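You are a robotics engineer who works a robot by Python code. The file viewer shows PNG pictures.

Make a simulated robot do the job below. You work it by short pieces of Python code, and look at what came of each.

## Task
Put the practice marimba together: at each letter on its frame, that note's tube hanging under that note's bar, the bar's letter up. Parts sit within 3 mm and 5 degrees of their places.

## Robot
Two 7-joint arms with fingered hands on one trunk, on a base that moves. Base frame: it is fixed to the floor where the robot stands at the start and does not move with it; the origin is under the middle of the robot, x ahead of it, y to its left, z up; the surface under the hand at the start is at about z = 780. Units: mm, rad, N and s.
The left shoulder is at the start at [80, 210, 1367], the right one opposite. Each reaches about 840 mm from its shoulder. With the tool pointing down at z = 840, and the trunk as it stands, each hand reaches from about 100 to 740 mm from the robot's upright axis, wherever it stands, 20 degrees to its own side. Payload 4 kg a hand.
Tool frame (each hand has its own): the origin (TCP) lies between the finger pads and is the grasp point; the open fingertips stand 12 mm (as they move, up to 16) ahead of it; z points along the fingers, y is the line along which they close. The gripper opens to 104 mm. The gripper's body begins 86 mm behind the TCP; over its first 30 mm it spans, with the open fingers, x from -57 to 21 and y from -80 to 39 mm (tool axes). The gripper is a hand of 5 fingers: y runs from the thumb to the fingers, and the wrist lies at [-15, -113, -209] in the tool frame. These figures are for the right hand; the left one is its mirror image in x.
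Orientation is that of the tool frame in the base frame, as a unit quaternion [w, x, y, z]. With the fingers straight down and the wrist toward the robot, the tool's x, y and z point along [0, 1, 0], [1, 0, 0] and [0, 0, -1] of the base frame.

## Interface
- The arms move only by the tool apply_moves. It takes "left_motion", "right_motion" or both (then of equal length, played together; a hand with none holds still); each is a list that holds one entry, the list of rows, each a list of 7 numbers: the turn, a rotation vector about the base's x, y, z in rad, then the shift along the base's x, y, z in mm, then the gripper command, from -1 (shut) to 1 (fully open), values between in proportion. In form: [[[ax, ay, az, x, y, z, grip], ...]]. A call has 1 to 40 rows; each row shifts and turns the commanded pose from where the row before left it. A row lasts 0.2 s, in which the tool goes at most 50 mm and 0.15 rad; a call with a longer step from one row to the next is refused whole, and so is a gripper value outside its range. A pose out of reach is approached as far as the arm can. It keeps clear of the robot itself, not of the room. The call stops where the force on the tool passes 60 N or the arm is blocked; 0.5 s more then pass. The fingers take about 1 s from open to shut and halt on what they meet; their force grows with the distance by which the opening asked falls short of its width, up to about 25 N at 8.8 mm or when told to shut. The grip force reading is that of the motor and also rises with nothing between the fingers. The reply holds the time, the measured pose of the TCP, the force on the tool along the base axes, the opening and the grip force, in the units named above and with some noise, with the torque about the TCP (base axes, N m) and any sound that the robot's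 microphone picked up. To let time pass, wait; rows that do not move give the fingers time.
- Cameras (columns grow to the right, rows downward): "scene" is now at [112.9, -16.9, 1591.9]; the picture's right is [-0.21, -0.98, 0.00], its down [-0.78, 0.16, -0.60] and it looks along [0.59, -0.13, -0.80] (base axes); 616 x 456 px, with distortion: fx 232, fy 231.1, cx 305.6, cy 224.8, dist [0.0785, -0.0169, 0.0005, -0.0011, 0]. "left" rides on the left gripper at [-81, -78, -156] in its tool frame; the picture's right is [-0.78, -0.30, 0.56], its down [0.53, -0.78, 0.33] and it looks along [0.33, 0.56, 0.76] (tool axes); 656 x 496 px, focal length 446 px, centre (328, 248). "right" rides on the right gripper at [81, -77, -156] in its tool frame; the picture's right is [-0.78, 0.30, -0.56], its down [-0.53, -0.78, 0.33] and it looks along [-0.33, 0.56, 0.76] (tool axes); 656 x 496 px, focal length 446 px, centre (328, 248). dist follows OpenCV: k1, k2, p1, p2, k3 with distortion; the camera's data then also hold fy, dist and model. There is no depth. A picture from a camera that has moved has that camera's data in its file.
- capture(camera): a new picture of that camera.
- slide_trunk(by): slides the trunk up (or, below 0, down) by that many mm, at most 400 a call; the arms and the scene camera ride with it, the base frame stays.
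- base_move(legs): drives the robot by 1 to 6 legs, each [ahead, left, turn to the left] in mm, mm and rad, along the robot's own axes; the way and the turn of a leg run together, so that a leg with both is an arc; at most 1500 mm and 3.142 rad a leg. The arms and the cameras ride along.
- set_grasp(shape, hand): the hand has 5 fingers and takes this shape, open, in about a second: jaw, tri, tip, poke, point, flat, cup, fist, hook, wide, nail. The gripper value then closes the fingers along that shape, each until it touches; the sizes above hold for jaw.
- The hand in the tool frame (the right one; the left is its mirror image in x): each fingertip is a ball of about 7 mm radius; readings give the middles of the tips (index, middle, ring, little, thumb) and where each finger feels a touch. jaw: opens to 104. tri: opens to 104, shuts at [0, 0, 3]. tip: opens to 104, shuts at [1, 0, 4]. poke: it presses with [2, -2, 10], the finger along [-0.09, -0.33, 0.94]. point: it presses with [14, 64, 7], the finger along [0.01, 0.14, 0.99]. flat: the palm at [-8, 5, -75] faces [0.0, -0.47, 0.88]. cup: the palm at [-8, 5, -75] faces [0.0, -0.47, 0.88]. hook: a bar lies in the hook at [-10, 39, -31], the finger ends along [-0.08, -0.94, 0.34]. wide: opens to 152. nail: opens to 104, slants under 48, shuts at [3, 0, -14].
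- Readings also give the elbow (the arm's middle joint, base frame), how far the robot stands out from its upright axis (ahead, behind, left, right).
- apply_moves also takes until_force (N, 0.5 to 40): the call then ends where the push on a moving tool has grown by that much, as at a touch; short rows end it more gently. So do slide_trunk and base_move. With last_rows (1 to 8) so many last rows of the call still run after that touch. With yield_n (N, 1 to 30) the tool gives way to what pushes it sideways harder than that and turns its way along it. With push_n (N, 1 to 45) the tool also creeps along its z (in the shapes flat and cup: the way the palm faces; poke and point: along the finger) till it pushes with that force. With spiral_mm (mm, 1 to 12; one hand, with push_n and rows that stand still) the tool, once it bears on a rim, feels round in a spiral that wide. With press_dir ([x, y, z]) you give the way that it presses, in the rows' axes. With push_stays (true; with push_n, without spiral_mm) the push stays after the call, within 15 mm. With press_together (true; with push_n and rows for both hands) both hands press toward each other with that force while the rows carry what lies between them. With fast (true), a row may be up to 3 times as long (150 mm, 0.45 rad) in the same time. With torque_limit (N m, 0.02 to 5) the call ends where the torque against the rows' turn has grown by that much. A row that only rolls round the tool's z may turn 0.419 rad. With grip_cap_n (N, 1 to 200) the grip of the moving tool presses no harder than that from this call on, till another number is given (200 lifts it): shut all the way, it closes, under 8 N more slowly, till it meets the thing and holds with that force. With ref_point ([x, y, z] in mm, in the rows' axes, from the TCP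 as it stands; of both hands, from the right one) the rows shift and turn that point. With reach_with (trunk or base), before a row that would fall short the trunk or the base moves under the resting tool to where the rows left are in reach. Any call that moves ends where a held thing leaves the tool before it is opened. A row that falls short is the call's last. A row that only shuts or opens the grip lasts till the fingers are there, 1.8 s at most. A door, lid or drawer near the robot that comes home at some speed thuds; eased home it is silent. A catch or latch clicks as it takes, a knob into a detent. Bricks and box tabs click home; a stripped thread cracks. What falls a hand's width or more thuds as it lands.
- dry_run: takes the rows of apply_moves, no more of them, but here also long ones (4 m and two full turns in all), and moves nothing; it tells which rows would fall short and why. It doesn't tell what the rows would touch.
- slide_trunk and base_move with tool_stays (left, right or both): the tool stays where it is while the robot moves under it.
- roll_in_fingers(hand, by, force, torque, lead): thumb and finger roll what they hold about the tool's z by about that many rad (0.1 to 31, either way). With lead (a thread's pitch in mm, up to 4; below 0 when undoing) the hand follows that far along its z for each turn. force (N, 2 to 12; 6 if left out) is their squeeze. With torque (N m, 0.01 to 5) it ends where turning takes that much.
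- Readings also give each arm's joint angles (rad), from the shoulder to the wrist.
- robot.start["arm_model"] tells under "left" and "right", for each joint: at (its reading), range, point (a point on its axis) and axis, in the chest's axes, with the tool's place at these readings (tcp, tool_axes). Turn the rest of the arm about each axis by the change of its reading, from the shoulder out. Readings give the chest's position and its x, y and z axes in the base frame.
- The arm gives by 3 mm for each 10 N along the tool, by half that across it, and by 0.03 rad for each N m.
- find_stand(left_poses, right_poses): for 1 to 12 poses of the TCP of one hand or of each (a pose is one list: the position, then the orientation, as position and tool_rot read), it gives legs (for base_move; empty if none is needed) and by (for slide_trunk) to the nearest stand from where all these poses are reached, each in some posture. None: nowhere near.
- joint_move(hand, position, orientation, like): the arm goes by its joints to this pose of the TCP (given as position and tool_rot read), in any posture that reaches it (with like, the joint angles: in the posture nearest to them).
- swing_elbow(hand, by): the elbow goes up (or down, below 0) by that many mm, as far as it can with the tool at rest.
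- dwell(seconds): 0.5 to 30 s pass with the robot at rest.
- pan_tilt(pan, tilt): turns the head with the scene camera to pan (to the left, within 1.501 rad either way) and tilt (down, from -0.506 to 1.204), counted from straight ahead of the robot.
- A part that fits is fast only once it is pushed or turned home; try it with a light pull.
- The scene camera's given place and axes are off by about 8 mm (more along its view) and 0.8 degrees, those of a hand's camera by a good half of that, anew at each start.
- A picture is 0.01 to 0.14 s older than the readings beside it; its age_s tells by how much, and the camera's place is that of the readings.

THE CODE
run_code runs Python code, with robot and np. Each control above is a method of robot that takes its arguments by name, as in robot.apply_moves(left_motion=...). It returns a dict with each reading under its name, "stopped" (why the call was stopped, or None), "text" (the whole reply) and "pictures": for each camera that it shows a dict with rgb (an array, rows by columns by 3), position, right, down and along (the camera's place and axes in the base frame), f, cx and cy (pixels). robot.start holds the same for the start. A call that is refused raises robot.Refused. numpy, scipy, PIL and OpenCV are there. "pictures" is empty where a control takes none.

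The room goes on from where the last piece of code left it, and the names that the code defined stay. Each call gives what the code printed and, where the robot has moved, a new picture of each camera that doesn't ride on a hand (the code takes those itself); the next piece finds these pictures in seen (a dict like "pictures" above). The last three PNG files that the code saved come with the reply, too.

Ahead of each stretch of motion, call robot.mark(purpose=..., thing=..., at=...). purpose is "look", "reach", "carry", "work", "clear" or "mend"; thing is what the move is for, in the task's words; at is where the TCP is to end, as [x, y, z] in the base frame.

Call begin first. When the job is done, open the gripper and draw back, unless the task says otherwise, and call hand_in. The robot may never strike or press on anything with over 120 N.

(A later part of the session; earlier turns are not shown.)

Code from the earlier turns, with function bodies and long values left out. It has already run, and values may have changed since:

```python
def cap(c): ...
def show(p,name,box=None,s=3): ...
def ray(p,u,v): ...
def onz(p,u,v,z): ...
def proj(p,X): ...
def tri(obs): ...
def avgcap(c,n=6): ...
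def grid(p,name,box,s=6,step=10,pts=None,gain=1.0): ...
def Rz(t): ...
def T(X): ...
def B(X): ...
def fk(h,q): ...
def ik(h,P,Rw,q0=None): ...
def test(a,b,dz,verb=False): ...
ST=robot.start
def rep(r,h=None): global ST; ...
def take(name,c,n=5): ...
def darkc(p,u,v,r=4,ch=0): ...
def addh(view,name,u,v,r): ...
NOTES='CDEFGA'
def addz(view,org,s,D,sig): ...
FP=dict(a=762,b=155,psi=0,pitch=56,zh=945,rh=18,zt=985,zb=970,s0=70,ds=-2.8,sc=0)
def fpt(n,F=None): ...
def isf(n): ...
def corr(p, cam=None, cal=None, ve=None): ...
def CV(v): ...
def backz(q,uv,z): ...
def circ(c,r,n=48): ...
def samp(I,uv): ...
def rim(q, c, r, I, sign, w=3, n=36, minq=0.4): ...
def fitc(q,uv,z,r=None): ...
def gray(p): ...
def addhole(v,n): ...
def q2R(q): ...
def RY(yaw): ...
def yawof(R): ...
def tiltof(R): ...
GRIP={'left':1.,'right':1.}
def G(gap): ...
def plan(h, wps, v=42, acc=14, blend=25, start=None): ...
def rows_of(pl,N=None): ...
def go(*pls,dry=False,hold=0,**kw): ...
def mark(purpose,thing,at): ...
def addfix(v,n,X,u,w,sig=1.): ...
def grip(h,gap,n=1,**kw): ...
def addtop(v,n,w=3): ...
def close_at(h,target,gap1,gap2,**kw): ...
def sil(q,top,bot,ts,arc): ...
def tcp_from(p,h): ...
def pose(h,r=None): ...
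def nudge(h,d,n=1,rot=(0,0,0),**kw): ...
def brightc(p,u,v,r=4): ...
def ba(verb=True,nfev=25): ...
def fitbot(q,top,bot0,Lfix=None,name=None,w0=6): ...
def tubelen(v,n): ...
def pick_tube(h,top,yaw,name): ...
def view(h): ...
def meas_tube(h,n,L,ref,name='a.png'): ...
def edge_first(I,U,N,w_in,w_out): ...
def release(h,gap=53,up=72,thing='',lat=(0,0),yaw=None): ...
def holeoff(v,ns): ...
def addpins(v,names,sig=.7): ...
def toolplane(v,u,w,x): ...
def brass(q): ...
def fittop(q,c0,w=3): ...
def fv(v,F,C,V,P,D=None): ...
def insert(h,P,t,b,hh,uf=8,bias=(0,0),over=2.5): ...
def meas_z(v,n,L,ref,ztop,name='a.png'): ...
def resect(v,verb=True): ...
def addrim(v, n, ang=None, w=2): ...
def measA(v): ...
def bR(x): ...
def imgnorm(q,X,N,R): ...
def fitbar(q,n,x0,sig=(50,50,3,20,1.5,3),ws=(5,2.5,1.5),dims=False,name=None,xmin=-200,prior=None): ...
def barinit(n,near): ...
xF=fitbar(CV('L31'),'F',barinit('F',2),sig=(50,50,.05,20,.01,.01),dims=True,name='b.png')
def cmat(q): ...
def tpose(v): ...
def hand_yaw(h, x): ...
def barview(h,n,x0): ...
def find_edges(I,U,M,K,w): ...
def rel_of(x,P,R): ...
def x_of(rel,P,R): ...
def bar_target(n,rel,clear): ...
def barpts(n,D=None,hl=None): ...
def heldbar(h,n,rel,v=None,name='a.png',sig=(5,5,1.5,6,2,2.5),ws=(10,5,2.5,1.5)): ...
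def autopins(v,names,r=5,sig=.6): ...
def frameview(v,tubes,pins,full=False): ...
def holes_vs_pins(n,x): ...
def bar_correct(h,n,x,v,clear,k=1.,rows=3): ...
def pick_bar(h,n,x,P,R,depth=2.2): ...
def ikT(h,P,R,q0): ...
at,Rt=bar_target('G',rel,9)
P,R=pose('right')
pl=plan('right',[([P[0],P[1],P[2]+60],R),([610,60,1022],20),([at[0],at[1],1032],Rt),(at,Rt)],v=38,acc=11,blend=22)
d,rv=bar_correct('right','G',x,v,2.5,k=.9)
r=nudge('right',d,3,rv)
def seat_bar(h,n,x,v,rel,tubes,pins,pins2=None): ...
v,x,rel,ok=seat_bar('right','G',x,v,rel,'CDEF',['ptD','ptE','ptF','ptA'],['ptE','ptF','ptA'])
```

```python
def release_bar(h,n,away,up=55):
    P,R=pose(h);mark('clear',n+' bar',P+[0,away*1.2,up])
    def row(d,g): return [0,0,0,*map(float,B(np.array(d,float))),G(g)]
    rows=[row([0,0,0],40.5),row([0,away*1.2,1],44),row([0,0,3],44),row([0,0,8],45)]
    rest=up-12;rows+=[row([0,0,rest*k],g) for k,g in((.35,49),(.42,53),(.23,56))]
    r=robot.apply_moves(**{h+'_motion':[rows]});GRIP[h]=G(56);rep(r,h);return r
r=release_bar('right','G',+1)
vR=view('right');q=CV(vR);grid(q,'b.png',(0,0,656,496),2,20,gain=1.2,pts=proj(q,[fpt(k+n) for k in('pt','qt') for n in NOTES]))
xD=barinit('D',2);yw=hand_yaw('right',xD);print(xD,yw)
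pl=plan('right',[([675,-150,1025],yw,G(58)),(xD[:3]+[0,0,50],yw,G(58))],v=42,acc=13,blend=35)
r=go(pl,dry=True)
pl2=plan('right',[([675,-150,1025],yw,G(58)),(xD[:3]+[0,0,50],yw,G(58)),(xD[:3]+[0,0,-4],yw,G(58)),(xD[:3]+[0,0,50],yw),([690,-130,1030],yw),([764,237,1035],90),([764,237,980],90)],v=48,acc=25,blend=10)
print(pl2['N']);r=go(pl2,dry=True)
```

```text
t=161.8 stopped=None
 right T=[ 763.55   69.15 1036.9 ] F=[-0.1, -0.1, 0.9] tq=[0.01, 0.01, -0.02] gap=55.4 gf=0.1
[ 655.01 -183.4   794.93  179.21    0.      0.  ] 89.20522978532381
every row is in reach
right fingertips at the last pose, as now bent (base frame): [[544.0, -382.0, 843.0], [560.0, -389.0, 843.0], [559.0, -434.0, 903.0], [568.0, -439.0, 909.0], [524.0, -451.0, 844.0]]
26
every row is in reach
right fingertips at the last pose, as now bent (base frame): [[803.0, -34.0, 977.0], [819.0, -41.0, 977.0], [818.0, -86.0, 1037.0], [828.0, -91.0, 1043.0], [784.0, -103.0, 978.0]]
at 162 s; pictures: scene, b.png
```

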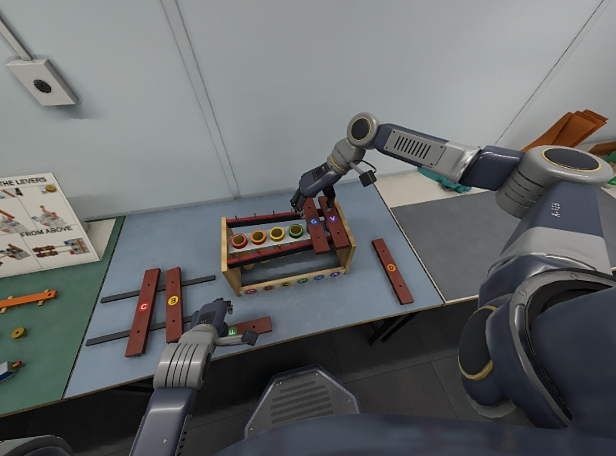

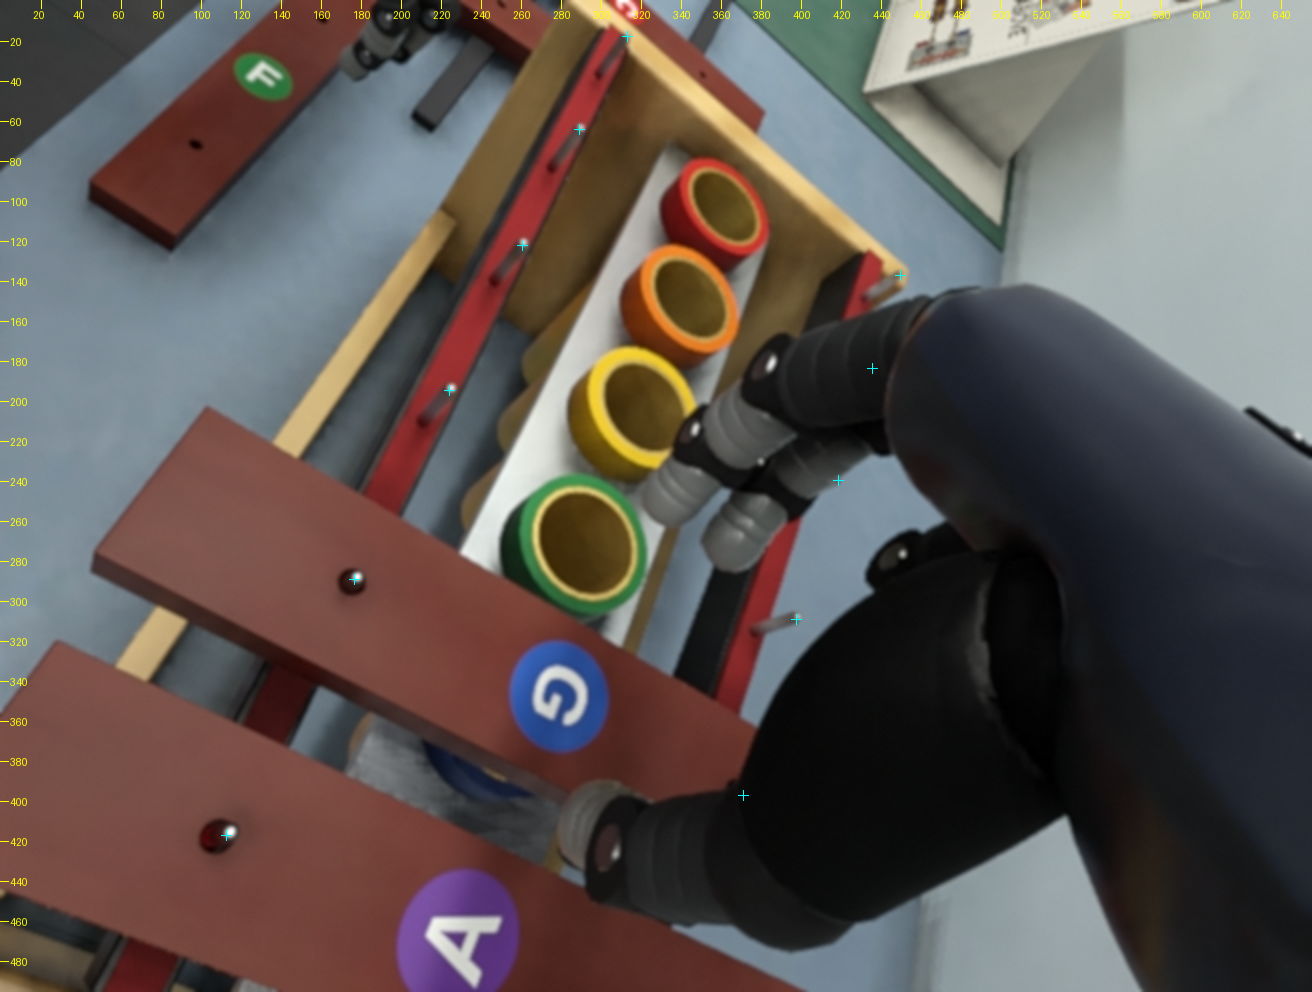

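```python
mark('reach','D bar',xD[:3]+[0,0,-2])
r=go(pl)
vD,xD,PD,RD_=barview('right','D',xD)
v,xF,P,R=barview('left','F',np.r_[xF[:3],270,0,0])
yw=hand_yaw('left',xF)
for nm,mid in dict(a=[([600,300,1022],-25)],b=[([620,310,1022],-45)]).items():
    pl2=plan('left',[(xF[:3]+[0,0,-4],yw),(xF[:3]+[0,0,55],yw)]+mid+[([764,125,1033],-90),([764,125,980],-90)],v=42,acc=14,blend=10)
    print(nm,pl2['N']);r=go(pl2,dry=True)
```

```text
t=165.6 stopped=None
 right T=[ 657.4  -184.69  847.8 ] F=[1.2, 0.8, -0.2] tq=[-0.02, 0.02, -0.01] gap=56.0 gf=0.1
   right yaw 88.95 tilt [0.14, 0.21] q [1.257, 1.141, -1.822, 1.014, 1.976, -1.312, -1.925]
   ["right joints allow a turn about the tool's z of: [1.047, -1.571]"]
  bar D [ 654.37 -182.27  794.11  178.91    0.47   -0.26] {np.str_('d'): (32, -0.01), np.str_('e+'): (34, -0.1), np.str_('e-'): (36, -0.0), np.str_('end'): (9, 0.08), np.str_('h1'): (16, 0.19)} 
R33 bar in tool [ 2.14  1.35 51.38] yaw diff -0.04 TCP [ 656.68 -183.79  845.48]
  bar F [565.58 353.27 795.93 269.94  -0.05  -0.4 ] {np.str_('d'): (32, 0.03), np.str_('e+'): (33, 0.09), np.str_('e-'): (31, -0.0), np.str_('end'): (11, -0.11), np.str_('h1'): (16, -0.15)} 
L32 bar in tool [ 0.43 -3.24 59.11] yaw diff -0.28 TCP [568.82 352.68 855.03]
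a 19
every row is in reach
left fingertips at the last pose, as now bent (base frame): [[733.0, -199.0, 975.0], [749.0, -207.0, 976.0], [781.0, -173.0, 1035.0], [791.0, -176.0, 1041.0], [769.0, -134.0, 976.0]]
b 18
every row is in reach
left fingertips at the last pose, as now bent (base frame): [[732.0, -199.0, 975.0], [749.0, -207.0, 976.0], [780.0, -173.0, 1035.0], [791.0, -176.0, 1041.0], [769.0, -134.0, 976.0]]
at 166 s; pictures: scene, a.png
```

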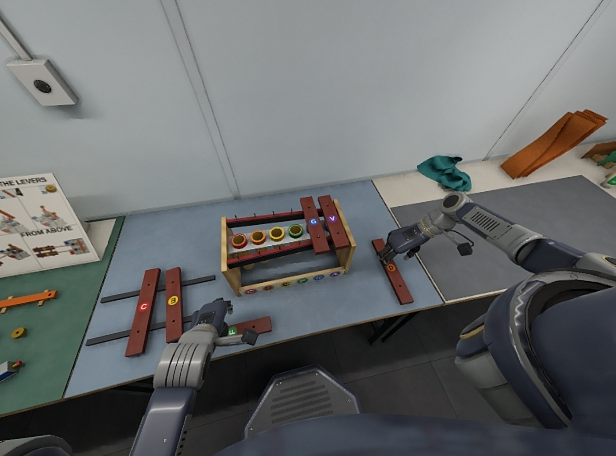

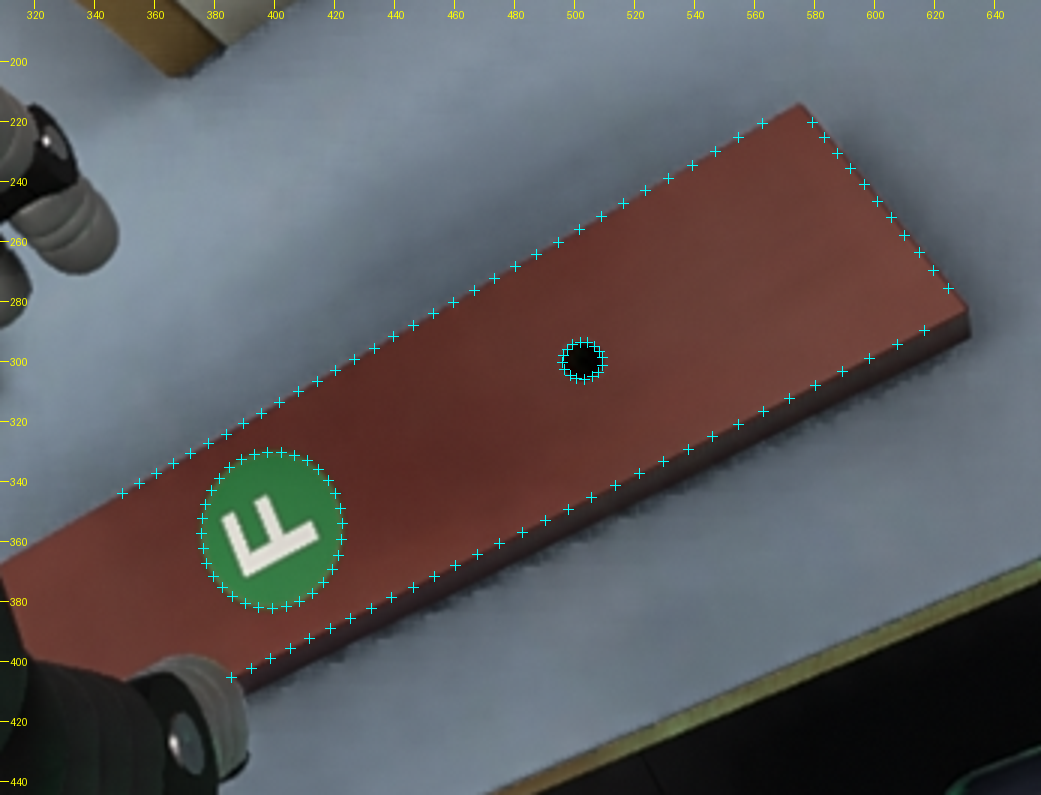

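```python
xF[4:]=0
v,x,rel=pick_bar('left','F',xF,P,R,depth=1.8)
assert ST['left_grasp_force']>10
at,Rt=bar_target('F',rel,9);P,R=pose('left');mark('carry','F bar',at-[0,0,28])
pl=plan('left',[([P[0],P[1],P[2]+60],R),([600,300,1022],-25),([at[0],at[1],1032],Rt),(at,Rt)],v=38,acc=11,blend=22)
r=go(pl,dry=True)
if 'every row is in reach' in r['text']:
    r=go(pl,hold=1);v=view('left')
    q=CV(v);grid(q,'b.png',(0,0,656,496),2,20,gain=1.2,pts=np.r_[proj(q,[fpt(k+n) for k in('pt','qt') for n in NOTES])])
    v,x,rel=heldbar('left','F',rel,v);o=holes_vs_pins('F',x)
```

```text
t=168.5 stopped=None
 left T=[565.15 355.21 793.4 ] F=[-0.2, 0.0, -0.7] tq=[-0.03, -0.05, -0.03] gap=33.2 gf=23.3
[[-8.0, 25.1, 4.1], [8.7, 25.3, 3.9], [25.2, -6.9, -60.1], [35.5, -7.9, -66.0], [0.8, -23.6, 2.9]] [[-7.2, 19.9, 3.8], [8.9, 20.0, 3.8], None, None, [0.2, -20.3, 3.0]]
  bar F [565.61 355.32 795.19 269.93  -0.25  -0.46] {np.str_('d'): (32, 0.04), np.str_('e+'): (33, 0.06), np.str_('e-'): (26, -0.07), np.str_('end'): (9, 0.03), np.str_('h1'): (16, -0.15)} 
  bar F [565.55 355.3  795.24 270.01  -0.14  -0.39] {np.str_('d'): (32, 0.07), np.str_('e+'): (33, 0.06), np.str_('e-'): (34, -0.07), np.str_('end'): (9, 0.03), np.str_('end2'): (3, 0.05), np.str_('h1'): (16, -0.15)} 
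L33 bar in tool [-0.42 -0.9  -2.19] TCP [566.44 355.73 793.06] hand yaw -0.31
every row is in reach
left fingertips at the last pose, as now bent (base frame): [[737.0, -193.0, 1008.0], [752.0, -199.0, 1008.0], [780.0, -176.0, 1072.0], [790.0, -179.0, 1078.0], [763.0, -151.0, 1009.0]]
t=173.2 stopped=None
 left T=[ 764.2   122.53 1012.1 ] F=[0.2, 0.5, -1.4] tq=[0.0, 0.01, -0.05] gap=33.7 gf=18.7
   left yaw -90.46 tilt [-0.38, -0.02] q [-0.284, 0.836, -0.136, 1.166, 0.702, -1.667, -0.986]
   ["left joints allow a turn about the tool's z of: [1.047, -3.316]"]
  bar F [ 762.87  123.08 1013.67  179.52    0.51    0.08] {np.str_('d'): (32, 0.08), np.str_('e+'): (30, 0.01), np.str_('e-'): (25, -0.07), np.str_('end'): (11, -0.0), np.str_('h1'): (16, -0.27)} 
  bar F [ 762.88  123.08 1013.64  179.51    0.46    0.1 ] {np.str_('d'): (32, 0.08), np.str_('e+'): (30, 0.03), np.str_('e-'): (33, -0.06), np.str_('end'): (11, 0.0), np.str_('end2'): (2, 0.06), np.str_('h1'): (16, -0.26)} 
L34 bar in tool [-0.53 -1.18 -1.59] TCP [ 763.4   121.88 1012.06] hand yaw -90.46
near hole-pin [-1.62 -1.75  8.47] far hole-pin [-1.54 -2.3   9.45] yaw err -0.26 pitch 0.46 roll 0.10
at 173 s; pictures: scene, b.png, a.png
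```

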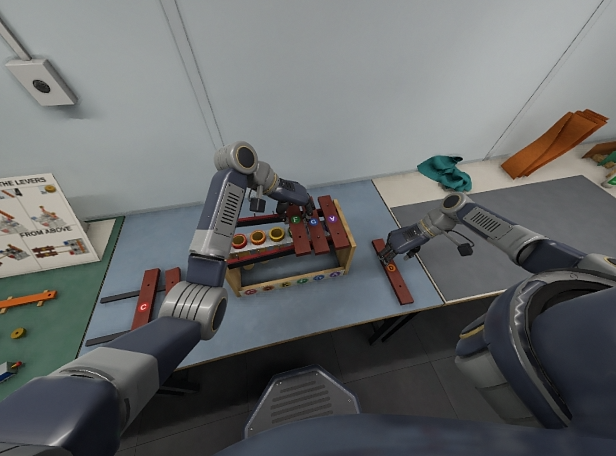

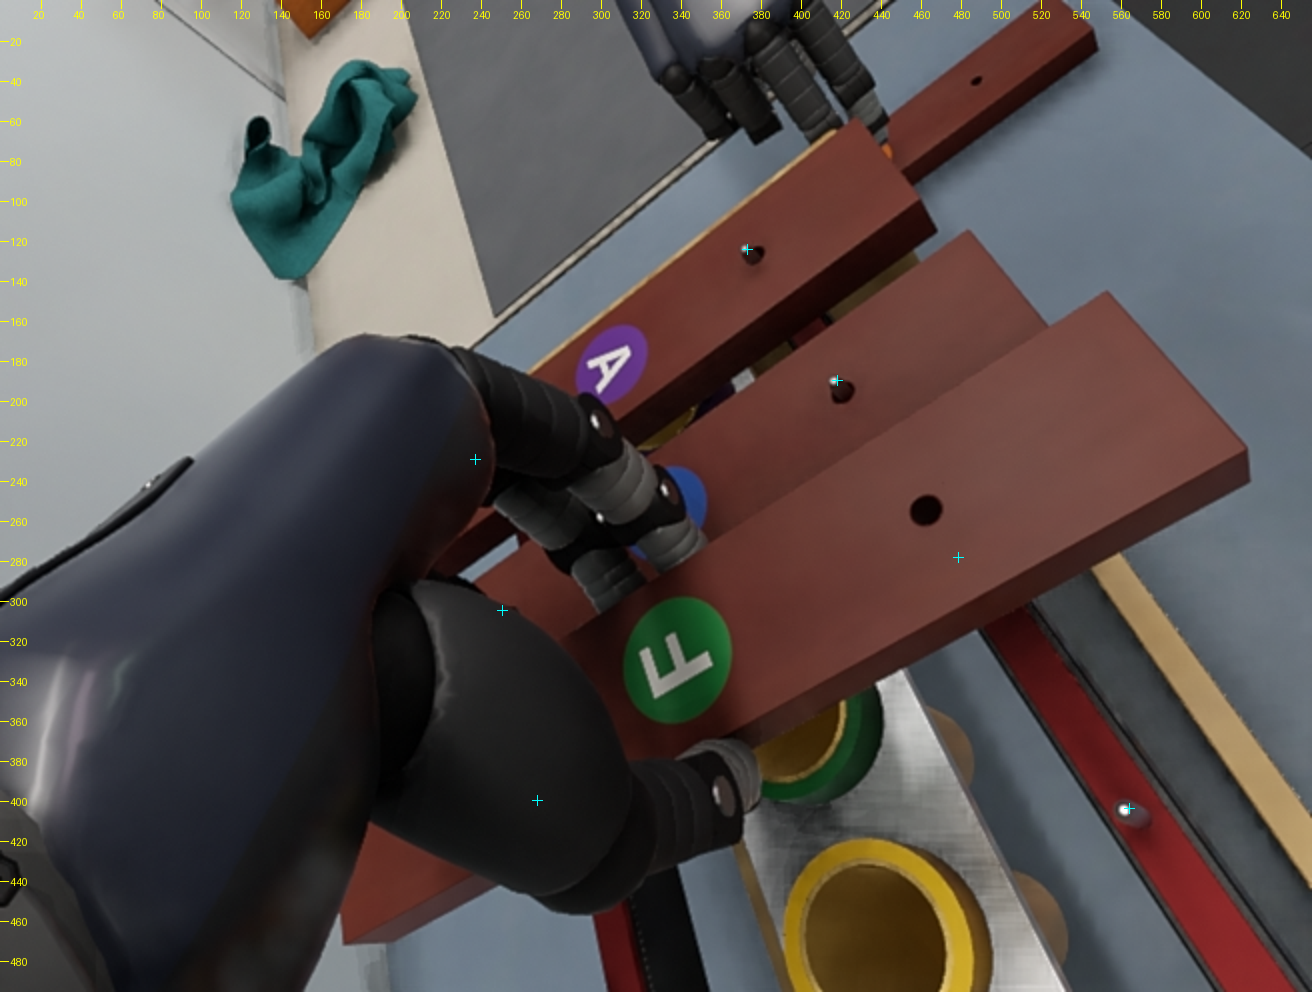

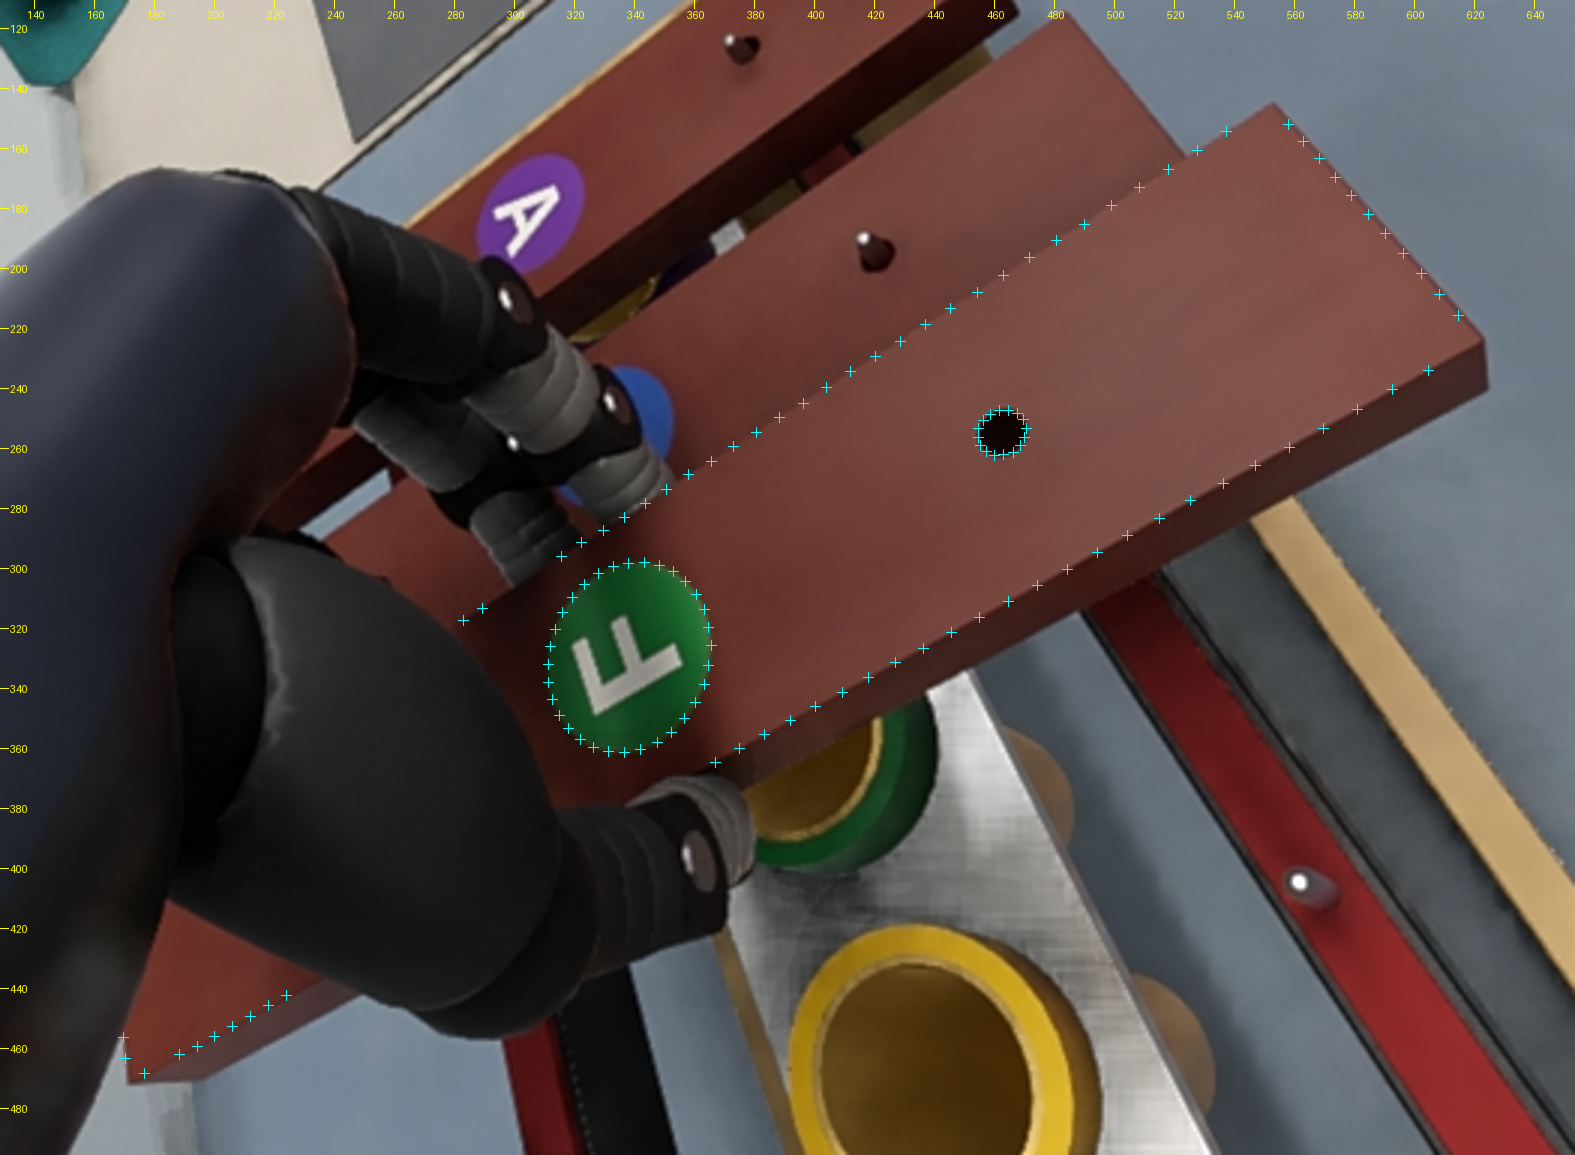

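```python
frameview(v,'EF',['ptE','ptG','ptA'],full=True)
v,x,rel=heldbar('left','F',rel,v,ws=(3,2),name=None);o=holes_vs_pins('F',x)
d,rv=bar_correct('left','F',x,v,2.5,k=.9)
r=nudge('left',d,3,rv)
v=view('left');frameview(v,'EF',['ptE','ptG','ptA'])
v,x,rel=heldbar('left','F',rel,v,ws=(4,2));o=holes_vs_pins('F',x)
```

```text
rim tE2 [ 1.   -0.28] 26;  rim tF2 [ 0.85 -0.19] 13;
  pins [('ptE', [-2.6, 1.0], 215), ('ptG', [-1.8, -0.2], 185), ('ptA', [-1.5, -0.4], 170)]
  rim tE2 [ 0.05 -0.08] 23;  rim tF2 [-0.04  0.08] 13;
  pins [('ptE', [-0.3, 0.2], 215), ('ptG', [-0.2, -0.4], 185), ('ptA', [-0.1, -0.4], 170)]
resect L34 [ 0.94 -0.16  0.32 -0.51 -0.23 -1.21] n 48 []
cost 203.9 3395
{'a': (764.67, 0.36), 'b': (153.07, 0.26), 'psi': (-0.0041, 0.0009), 'pitch': (55.94, 0.06), 'zh': (944.46, 0.73), 'rh': (18.79, 0.03), 'zt': (989.75, 0.71), 'zb': (970.31, 0.74), 's0': (69.78, 0.12), 'ds': (-3.09, 0.03), 'sc': (0.0, 1.0), 'rt': (16.3, 0.02), 'drt': (-0.31, 0.04), 'drh': (-0.34, 0.07)}
scene [-1.64  7.7  -8.84  5.72  3.98 -1.56] [1.72 2.32 1.35 2.82 2.09 1.59]
left [-4.42  0.17 -3.46  0.28  4.59 -2.85] [0.47 0.44 0.68 1.14 1.11 0.95]
right [-2.97  3.27  7.8  -5.22 -0.47  2.16] [0.46 0.44 0.65 0.96 0.98 0.93]
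[('L2', 'qtD', [-0.2, 1.9]), ('R0', 'ptE', [1.0, -1.1])]
  bar F [ 762.2   123.14 1012.82  179.59    0.49    0.09] {np.str_('d'): (32, 0.08), np.str_('e+'): (29, 0.02), np.str_('e-'): (25, -0.07), np.str_('end'): (11, -0.01), np.str_('h1'): (16, -0.27)} 
  bar F [ 762.22  123.13 1012.78  179.58    0.44    0.1 ] {np.str_('d'): (32, 0.08), np.str_('e+'): (30, 0.03), np.str_('e-'): (33, -0.06), np.str_('end'): (11, -0.0), np.str_('end2'): (2, 0.06), np.str_('h1'): (16, -0.26)} 
L34 bar in tool [-0.57 -1.2  -1.58] TCP [ 762.78  121.91 1011.21] hand yaw -90.4
near hole-pin [-2.28 -1.8   7.56] far hole-pin [-2.17 -2.19  8.5 ] yaw err -0.18 pitch 0.44 roll 0.10
correct [ 2.08  1.79 -5.54] [0.06 0.35 0.18]
t=174.2 stopped=None
 left T=[ 765.62  126.99 1006.2 ] F=[-0.2, 1.8, -1.2] tq=[-0.02, 0.0, -0.04] gap=33.7 gf=18.5
  rim tE2 [ 0.57 -0.35] 26;  rim tF2 [ 0.08 -0.51] 18;
  pins [('ptE', [-2.5, -0.3], 216), ('ptG', [-2.3, -0.6], 193), ('ptA', [-1.7, -0.5], 174)]
  rim tE2 [0.09 0.08] 25;  rim tF2 [0.09 0.01] 13;
  pins [('ptE', [-0.5, 0.2], 216), ('ptG', [-1.0, -0.2], 193), ('ptA', [-0.7, -0.1], 174)]
resect L35 [ 0.79  0.1   0.13 -0.18  0.19  1.1 ] n 38 []
  bar F [ 764.75  126.64 1008.    179.62    0.32    0.54] {np.str_('d'): (32, 0.07), np.str_('e+'): (28, -0.03), np.str_('e-'): (25, -0.08), np.str_('end'): (11, 0.0), np.str_('h1'): (16, -0.23)} 
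  bar F [ 764.75  126.64 1008.02  179.61    0.34    0.52] {np.str_('d'): (32, 0.09), np.str_('e+'): (29, -0.04), np.str_('e-'): (35, -0.04), np.str_('end'): (11, 0.0), np.str_('end2'): (2, -0.04), np.str_('h1'): (16, -0.23)} 
L35 bar in tool [-0.58 -1.16 -1.61] TCP [ 765.32  125.46 1006.41] hand yaw -90.38
near hole-pin [0.23 1.56 2.91] far hole-pin [0.34 1.24 3.63] yaw err -0.15 pitch 0.34 roll 0.52
at 174 s; pictures: scene, a.png
```

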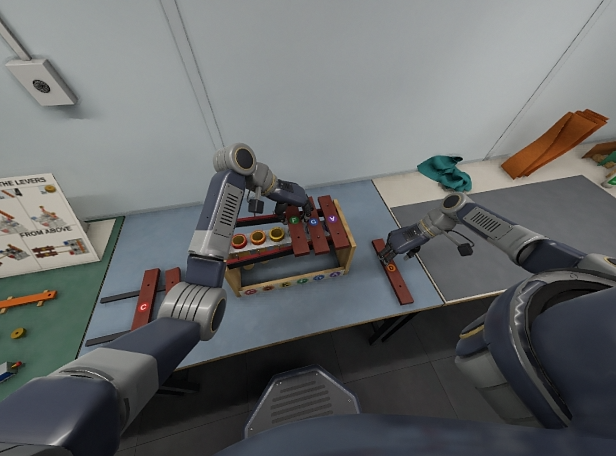

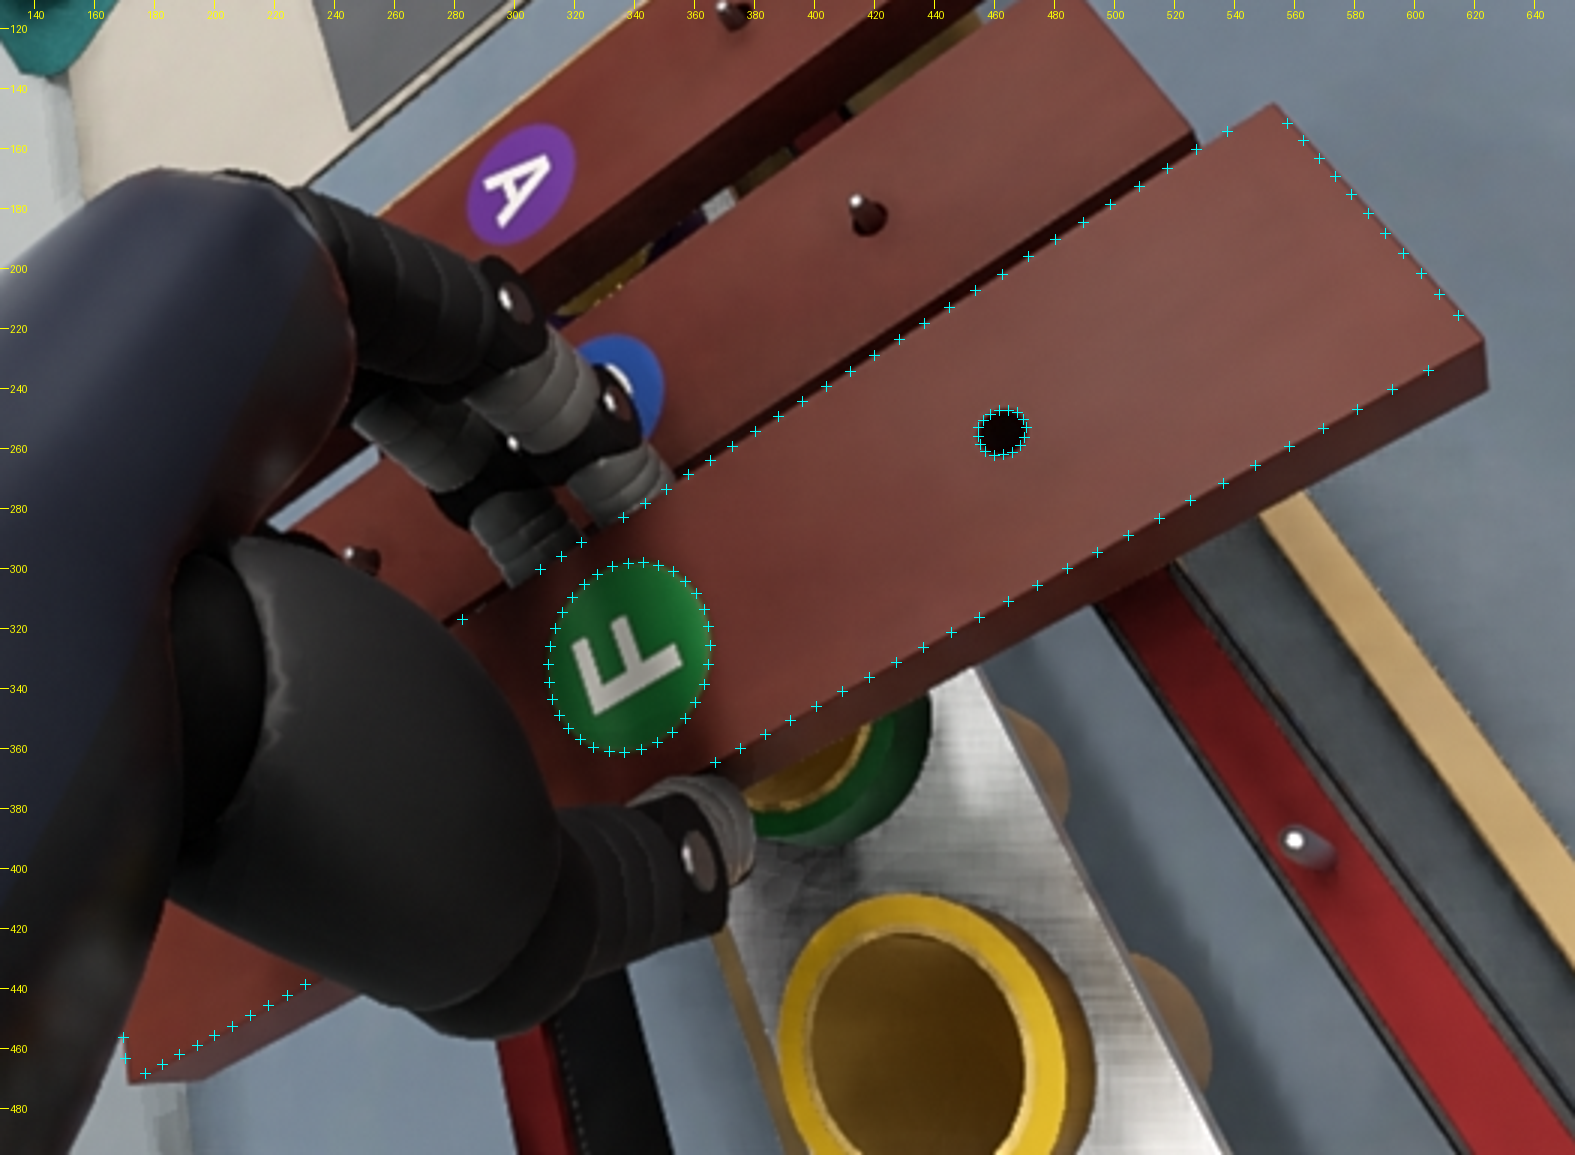

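```python
def seat_bar(h,n,x,v,rel,tubes,pins,pins2=None,k=.75):
    d,rv=bar_correct(h,n,x,v,-7.5,k=k)
    def row(dd,rr=(0,0,0)): return [*map(float,B(np.array(rr,float))),*map(float,B(np.array(dd,float))),GRIP[h]]
    rows=[row([d[0],d[1],-1.0],rv*[0,0,1]),row([0,0,-1.5])]+[row([0,0,(d[2]+2.5)/3])]*3
    r=robot.apply_moves(**{h+'_motion':[rows]},until_force=4);rep(r,h)
    v=view(h);frameview(v,tubes,pins);v,x,rel=heldbar(h,n,rel,v,ws=(6,4,2));o=holes_vs_pins(n,x)
    if r['stopped'] or max(o['pt'][2],o['qt'][2])>-4.5: print('NOT ON');return v,x,rel,False
    r=nudge(h,[0,0,-(x[2]-15-FP['zb'])-2.0],4,until_force=5)
    v=view(h);frameview(v,tubes,pins2 or pins);v,x,rel=heldbar(h,n,rel,v,ws=(6,4,2));o=holes_vs_pins(n,x);print('underside - felt',x[2]-15-FP['zb'],r.get(h+'_touch'))
    return v,x,rel,True
v,x,rel,ok=seat_bar('left','F',x,v,rel,'E',['ptE','ptG','ptA'])
```

```text
correct [ -0.16  -1.1  -10.78] [0.31 0.27 0.16]
t=175.6 stopped=None
 left T=[767.1  124.68 996.1 ] F=[0.3, 0.3, -0.5] tq=[0.0, 0.03, -0.02] gap=33.7 gf=18.6
  rim tE2 [1.09 0.02] 22;
  pins [('ptE', [-3.4, 1.5], 217), ('ptG', [-2.3, 1.3], 191), ('ptA', [-1.7, 1.4], 174)]
  rim tE2 [-0.   -0.03] 23;
  pins [('ptE', [-0.7, 0.1], 217), ('ptG', [-0.2, -0.1], 191), ('ptA', [0.1, 0.1], 174)]
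resect L36 [ 0.85 -0.51 -0.34  0.31  0.26  0.22] n 35 []
  bar F [765.6  125.27 996.84 179.86  -0.09   0.22] {np.str_('d'): (32, 0.06), np.str_('e+'): (29, -0.02), np.str_('e-'): (25, -0.07), np.str_('end'): (11, 0.02), np.str_('h1'): (15, -0.22)} 
  bar F [765.59 125.28 996.87 179.88  -0.04   0.21] {np.str_('d'): (32, 0.07), np.str_('e+'): (30, -0.04), np.str_('e-'): (34, -0.05), np.str_('end'): (11, 0.02), np.str_('end2'): (2, -0.05), np.str_('h1'): (15, -0.21)} 
L36 bar in tool [-0.57 -1.17 -1.61] TCP [766.14 124.11 995.26] hand yaw -90.12
near hole-pin [ 0.97  0.01 -7.83] far hole-pin [ 1.09  0.24 -7.92] yaw err 0.11 pitch -0.04 roll 0.21
t=177.0 stopped=stopped in row 4 (left hand): the force on the tool changed by as much as was asked; the commanded pose now lies on the row's line, as far along as the tool got
 left T=[764.48 125.02 989.9 ] F=[-0.5, -0.1, -1.8] tq=[-0.01, -0.02, 0.01] gap=33.8 gf=19.0
  rim tE2 [1.89 0.16] 18;
  pins [('ptE', [-4.1, 1.9], 171), ('ptG', [-3.4, 2.5], 181), ('ptA', [-3.2, 2.6], 174)]
  rim tE2 [0.01 0.02] 18;
  pins [('ptE', [-0.8, 0.4], 215), ('ptG', [-0.2, 0.4], 188), ('ptA', [-0.2, 0.4], 174)]
resect L37 [ 1.39 -0.99 -0.45  0.77  0.62  0.56] n 30 []
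  bar F [764.43 125.25 990.   179.81   0.71   0.36] {np.str_('d'): (32, 0.07), np.str_('e+'): (30, -0.02), np.str_('e-'): (24, -0.05), np.str_('end'): (11, 0.02), np.str_('h1'): (15, -0.32)} 
  bar F [764.42 125.27 989.99 179.84   0.71   0.42] {np.str_('d'): (32, 0.05), np.str_('e+'): (30, 0.01), np.str_('e-'): (35, -0.01), np.str_('end'): (11, 0.0), np.str_('end2'): (2, 0.26), np.str_('h1'): (15, -0.32)} 
L37 bar in tool [-0.42 -1.29 -1.6 ] TCP [764.83 123.98 988.39] hand yaw -90.09
near hole-pin [ -0.    -0.02 -15.51] far hole-pin [  0.11   0.14 -14.01] yaw err 0.07 pitch 0.71 roll 0.42
underside - felt 4.676538727357865 [[-8.1, 20.1, 4.5], [9.7, 19.8, 3.1], None, None, [-0.2, -20.2, 3.2]]
at 177 s; pictures: scene, a.png
```

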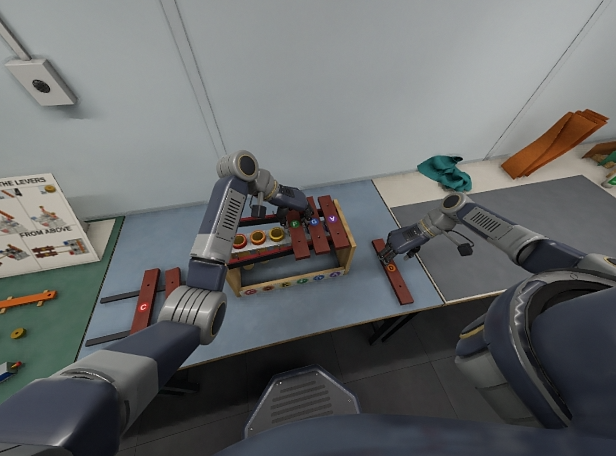

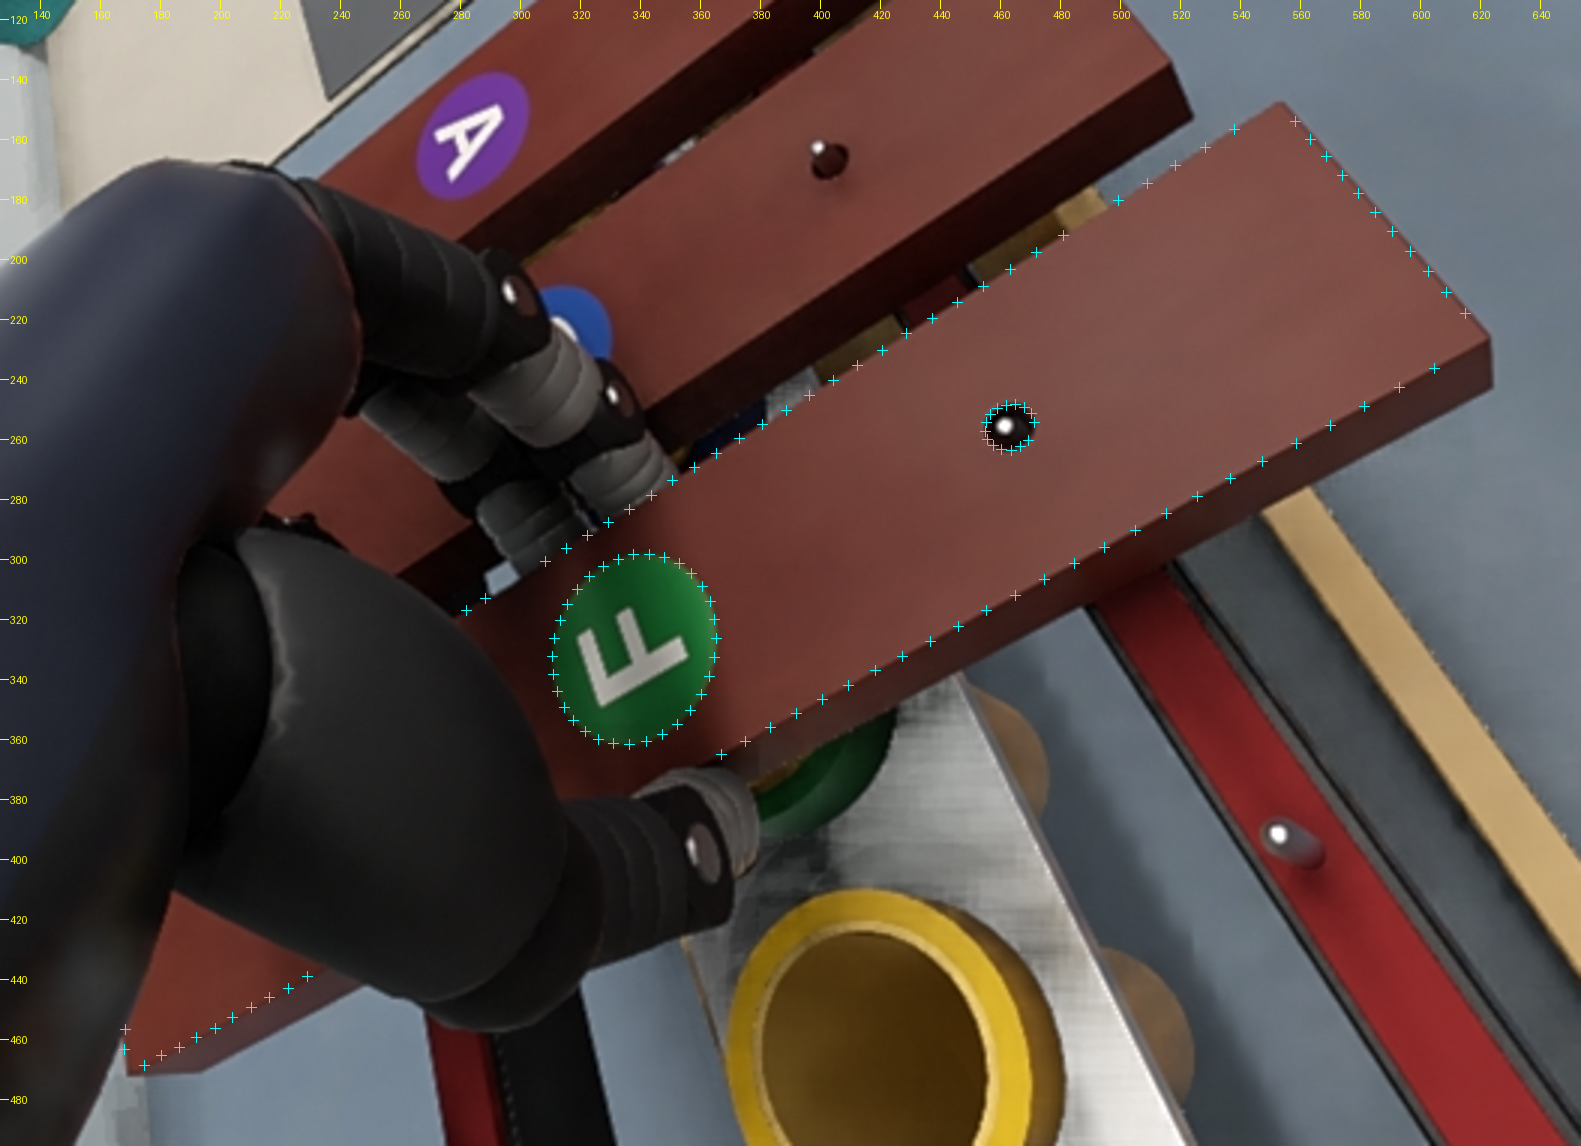

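```python
r=nudge('left',[0,.4,-6],3,until_force=5)
v=view('left');frameview(v,'E',['ptE','ptG','ptA']);v,x,rel=heldbar('left','F',rel,v,ws=(6,4,2));o=holes_vs_pins('F',x);print('underside - felt',x[2]-15-FP['zb'],r.get('left_touch'))
```

```text
t=178.2 stopped=stopped in row 3 (left hand): the force on the tool changed by as much as was asked; the commanded pose now lies on the row's line, as far along as the tool got
 left T=[765.41 124.85 988.  ] F=[0.2, -0.2, -0.6] tq=[0.0, -0.01, 0.01] gap=33.4 gf=18.7
  rim tE2 [-0.18 -0.06] 17;
  pins [('ptE', [-0.1, -0.1], 226), ('ptG', [-0.1, -0.4], 200), ('ptA', [-0.0, -0.4], 177)]
  rim tE2 [-0.03  0.05] 17;
  pins [('ptE', [-0.4, 0.3], 226), ('ptG', [-0.2, -0.1], 200), ('ptA', [-0.1, -0.1], 177)]
resect L38 [-0.01  0.01  0.07 -0.42 -0.21  0.85] n 29 []
  bar F [764.75 125.61 989.35 179.78   0.85   0.53] {np.str_('d'): (32, 0.06), np.str_('e+'): (28, 0.0), np.str_('e-'): (24, -0.07), np.str_('end'): (11, -0.01), np.str_('h1'): (16, -0.38)} 
  bar F [764.75 125.61 989.32 179.78   0.82   0.59] {np.str_('d'): (32, 0.06), np.str_('e+'): (31, -0.01), np.str_('e-'): (36, -0.05), np.str_('end'): (11, -0.01), np.str_('end2'): (1, 0.46), np.str_('h1'): (16, -0.38)} 
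L38 bar in tool [-0.43 -1.36 -1.58] TCP [765.17 124.24 987.75] hand yaw -90.13
near hole-pin [  0.36   0.34 -16.3 ] far hole-pin [  0.47   0.37 -14.56] yaw err 0.02 pitch 0.82 roll 0.59
underside - felt 4.0094310409590435 [[-7.9, 20.2, 3.9], [8.8, 21.7, 3.0], None, None, [-0.8, -20.0, 3.3]]
at 178 s; pictures: scene, a.png
```

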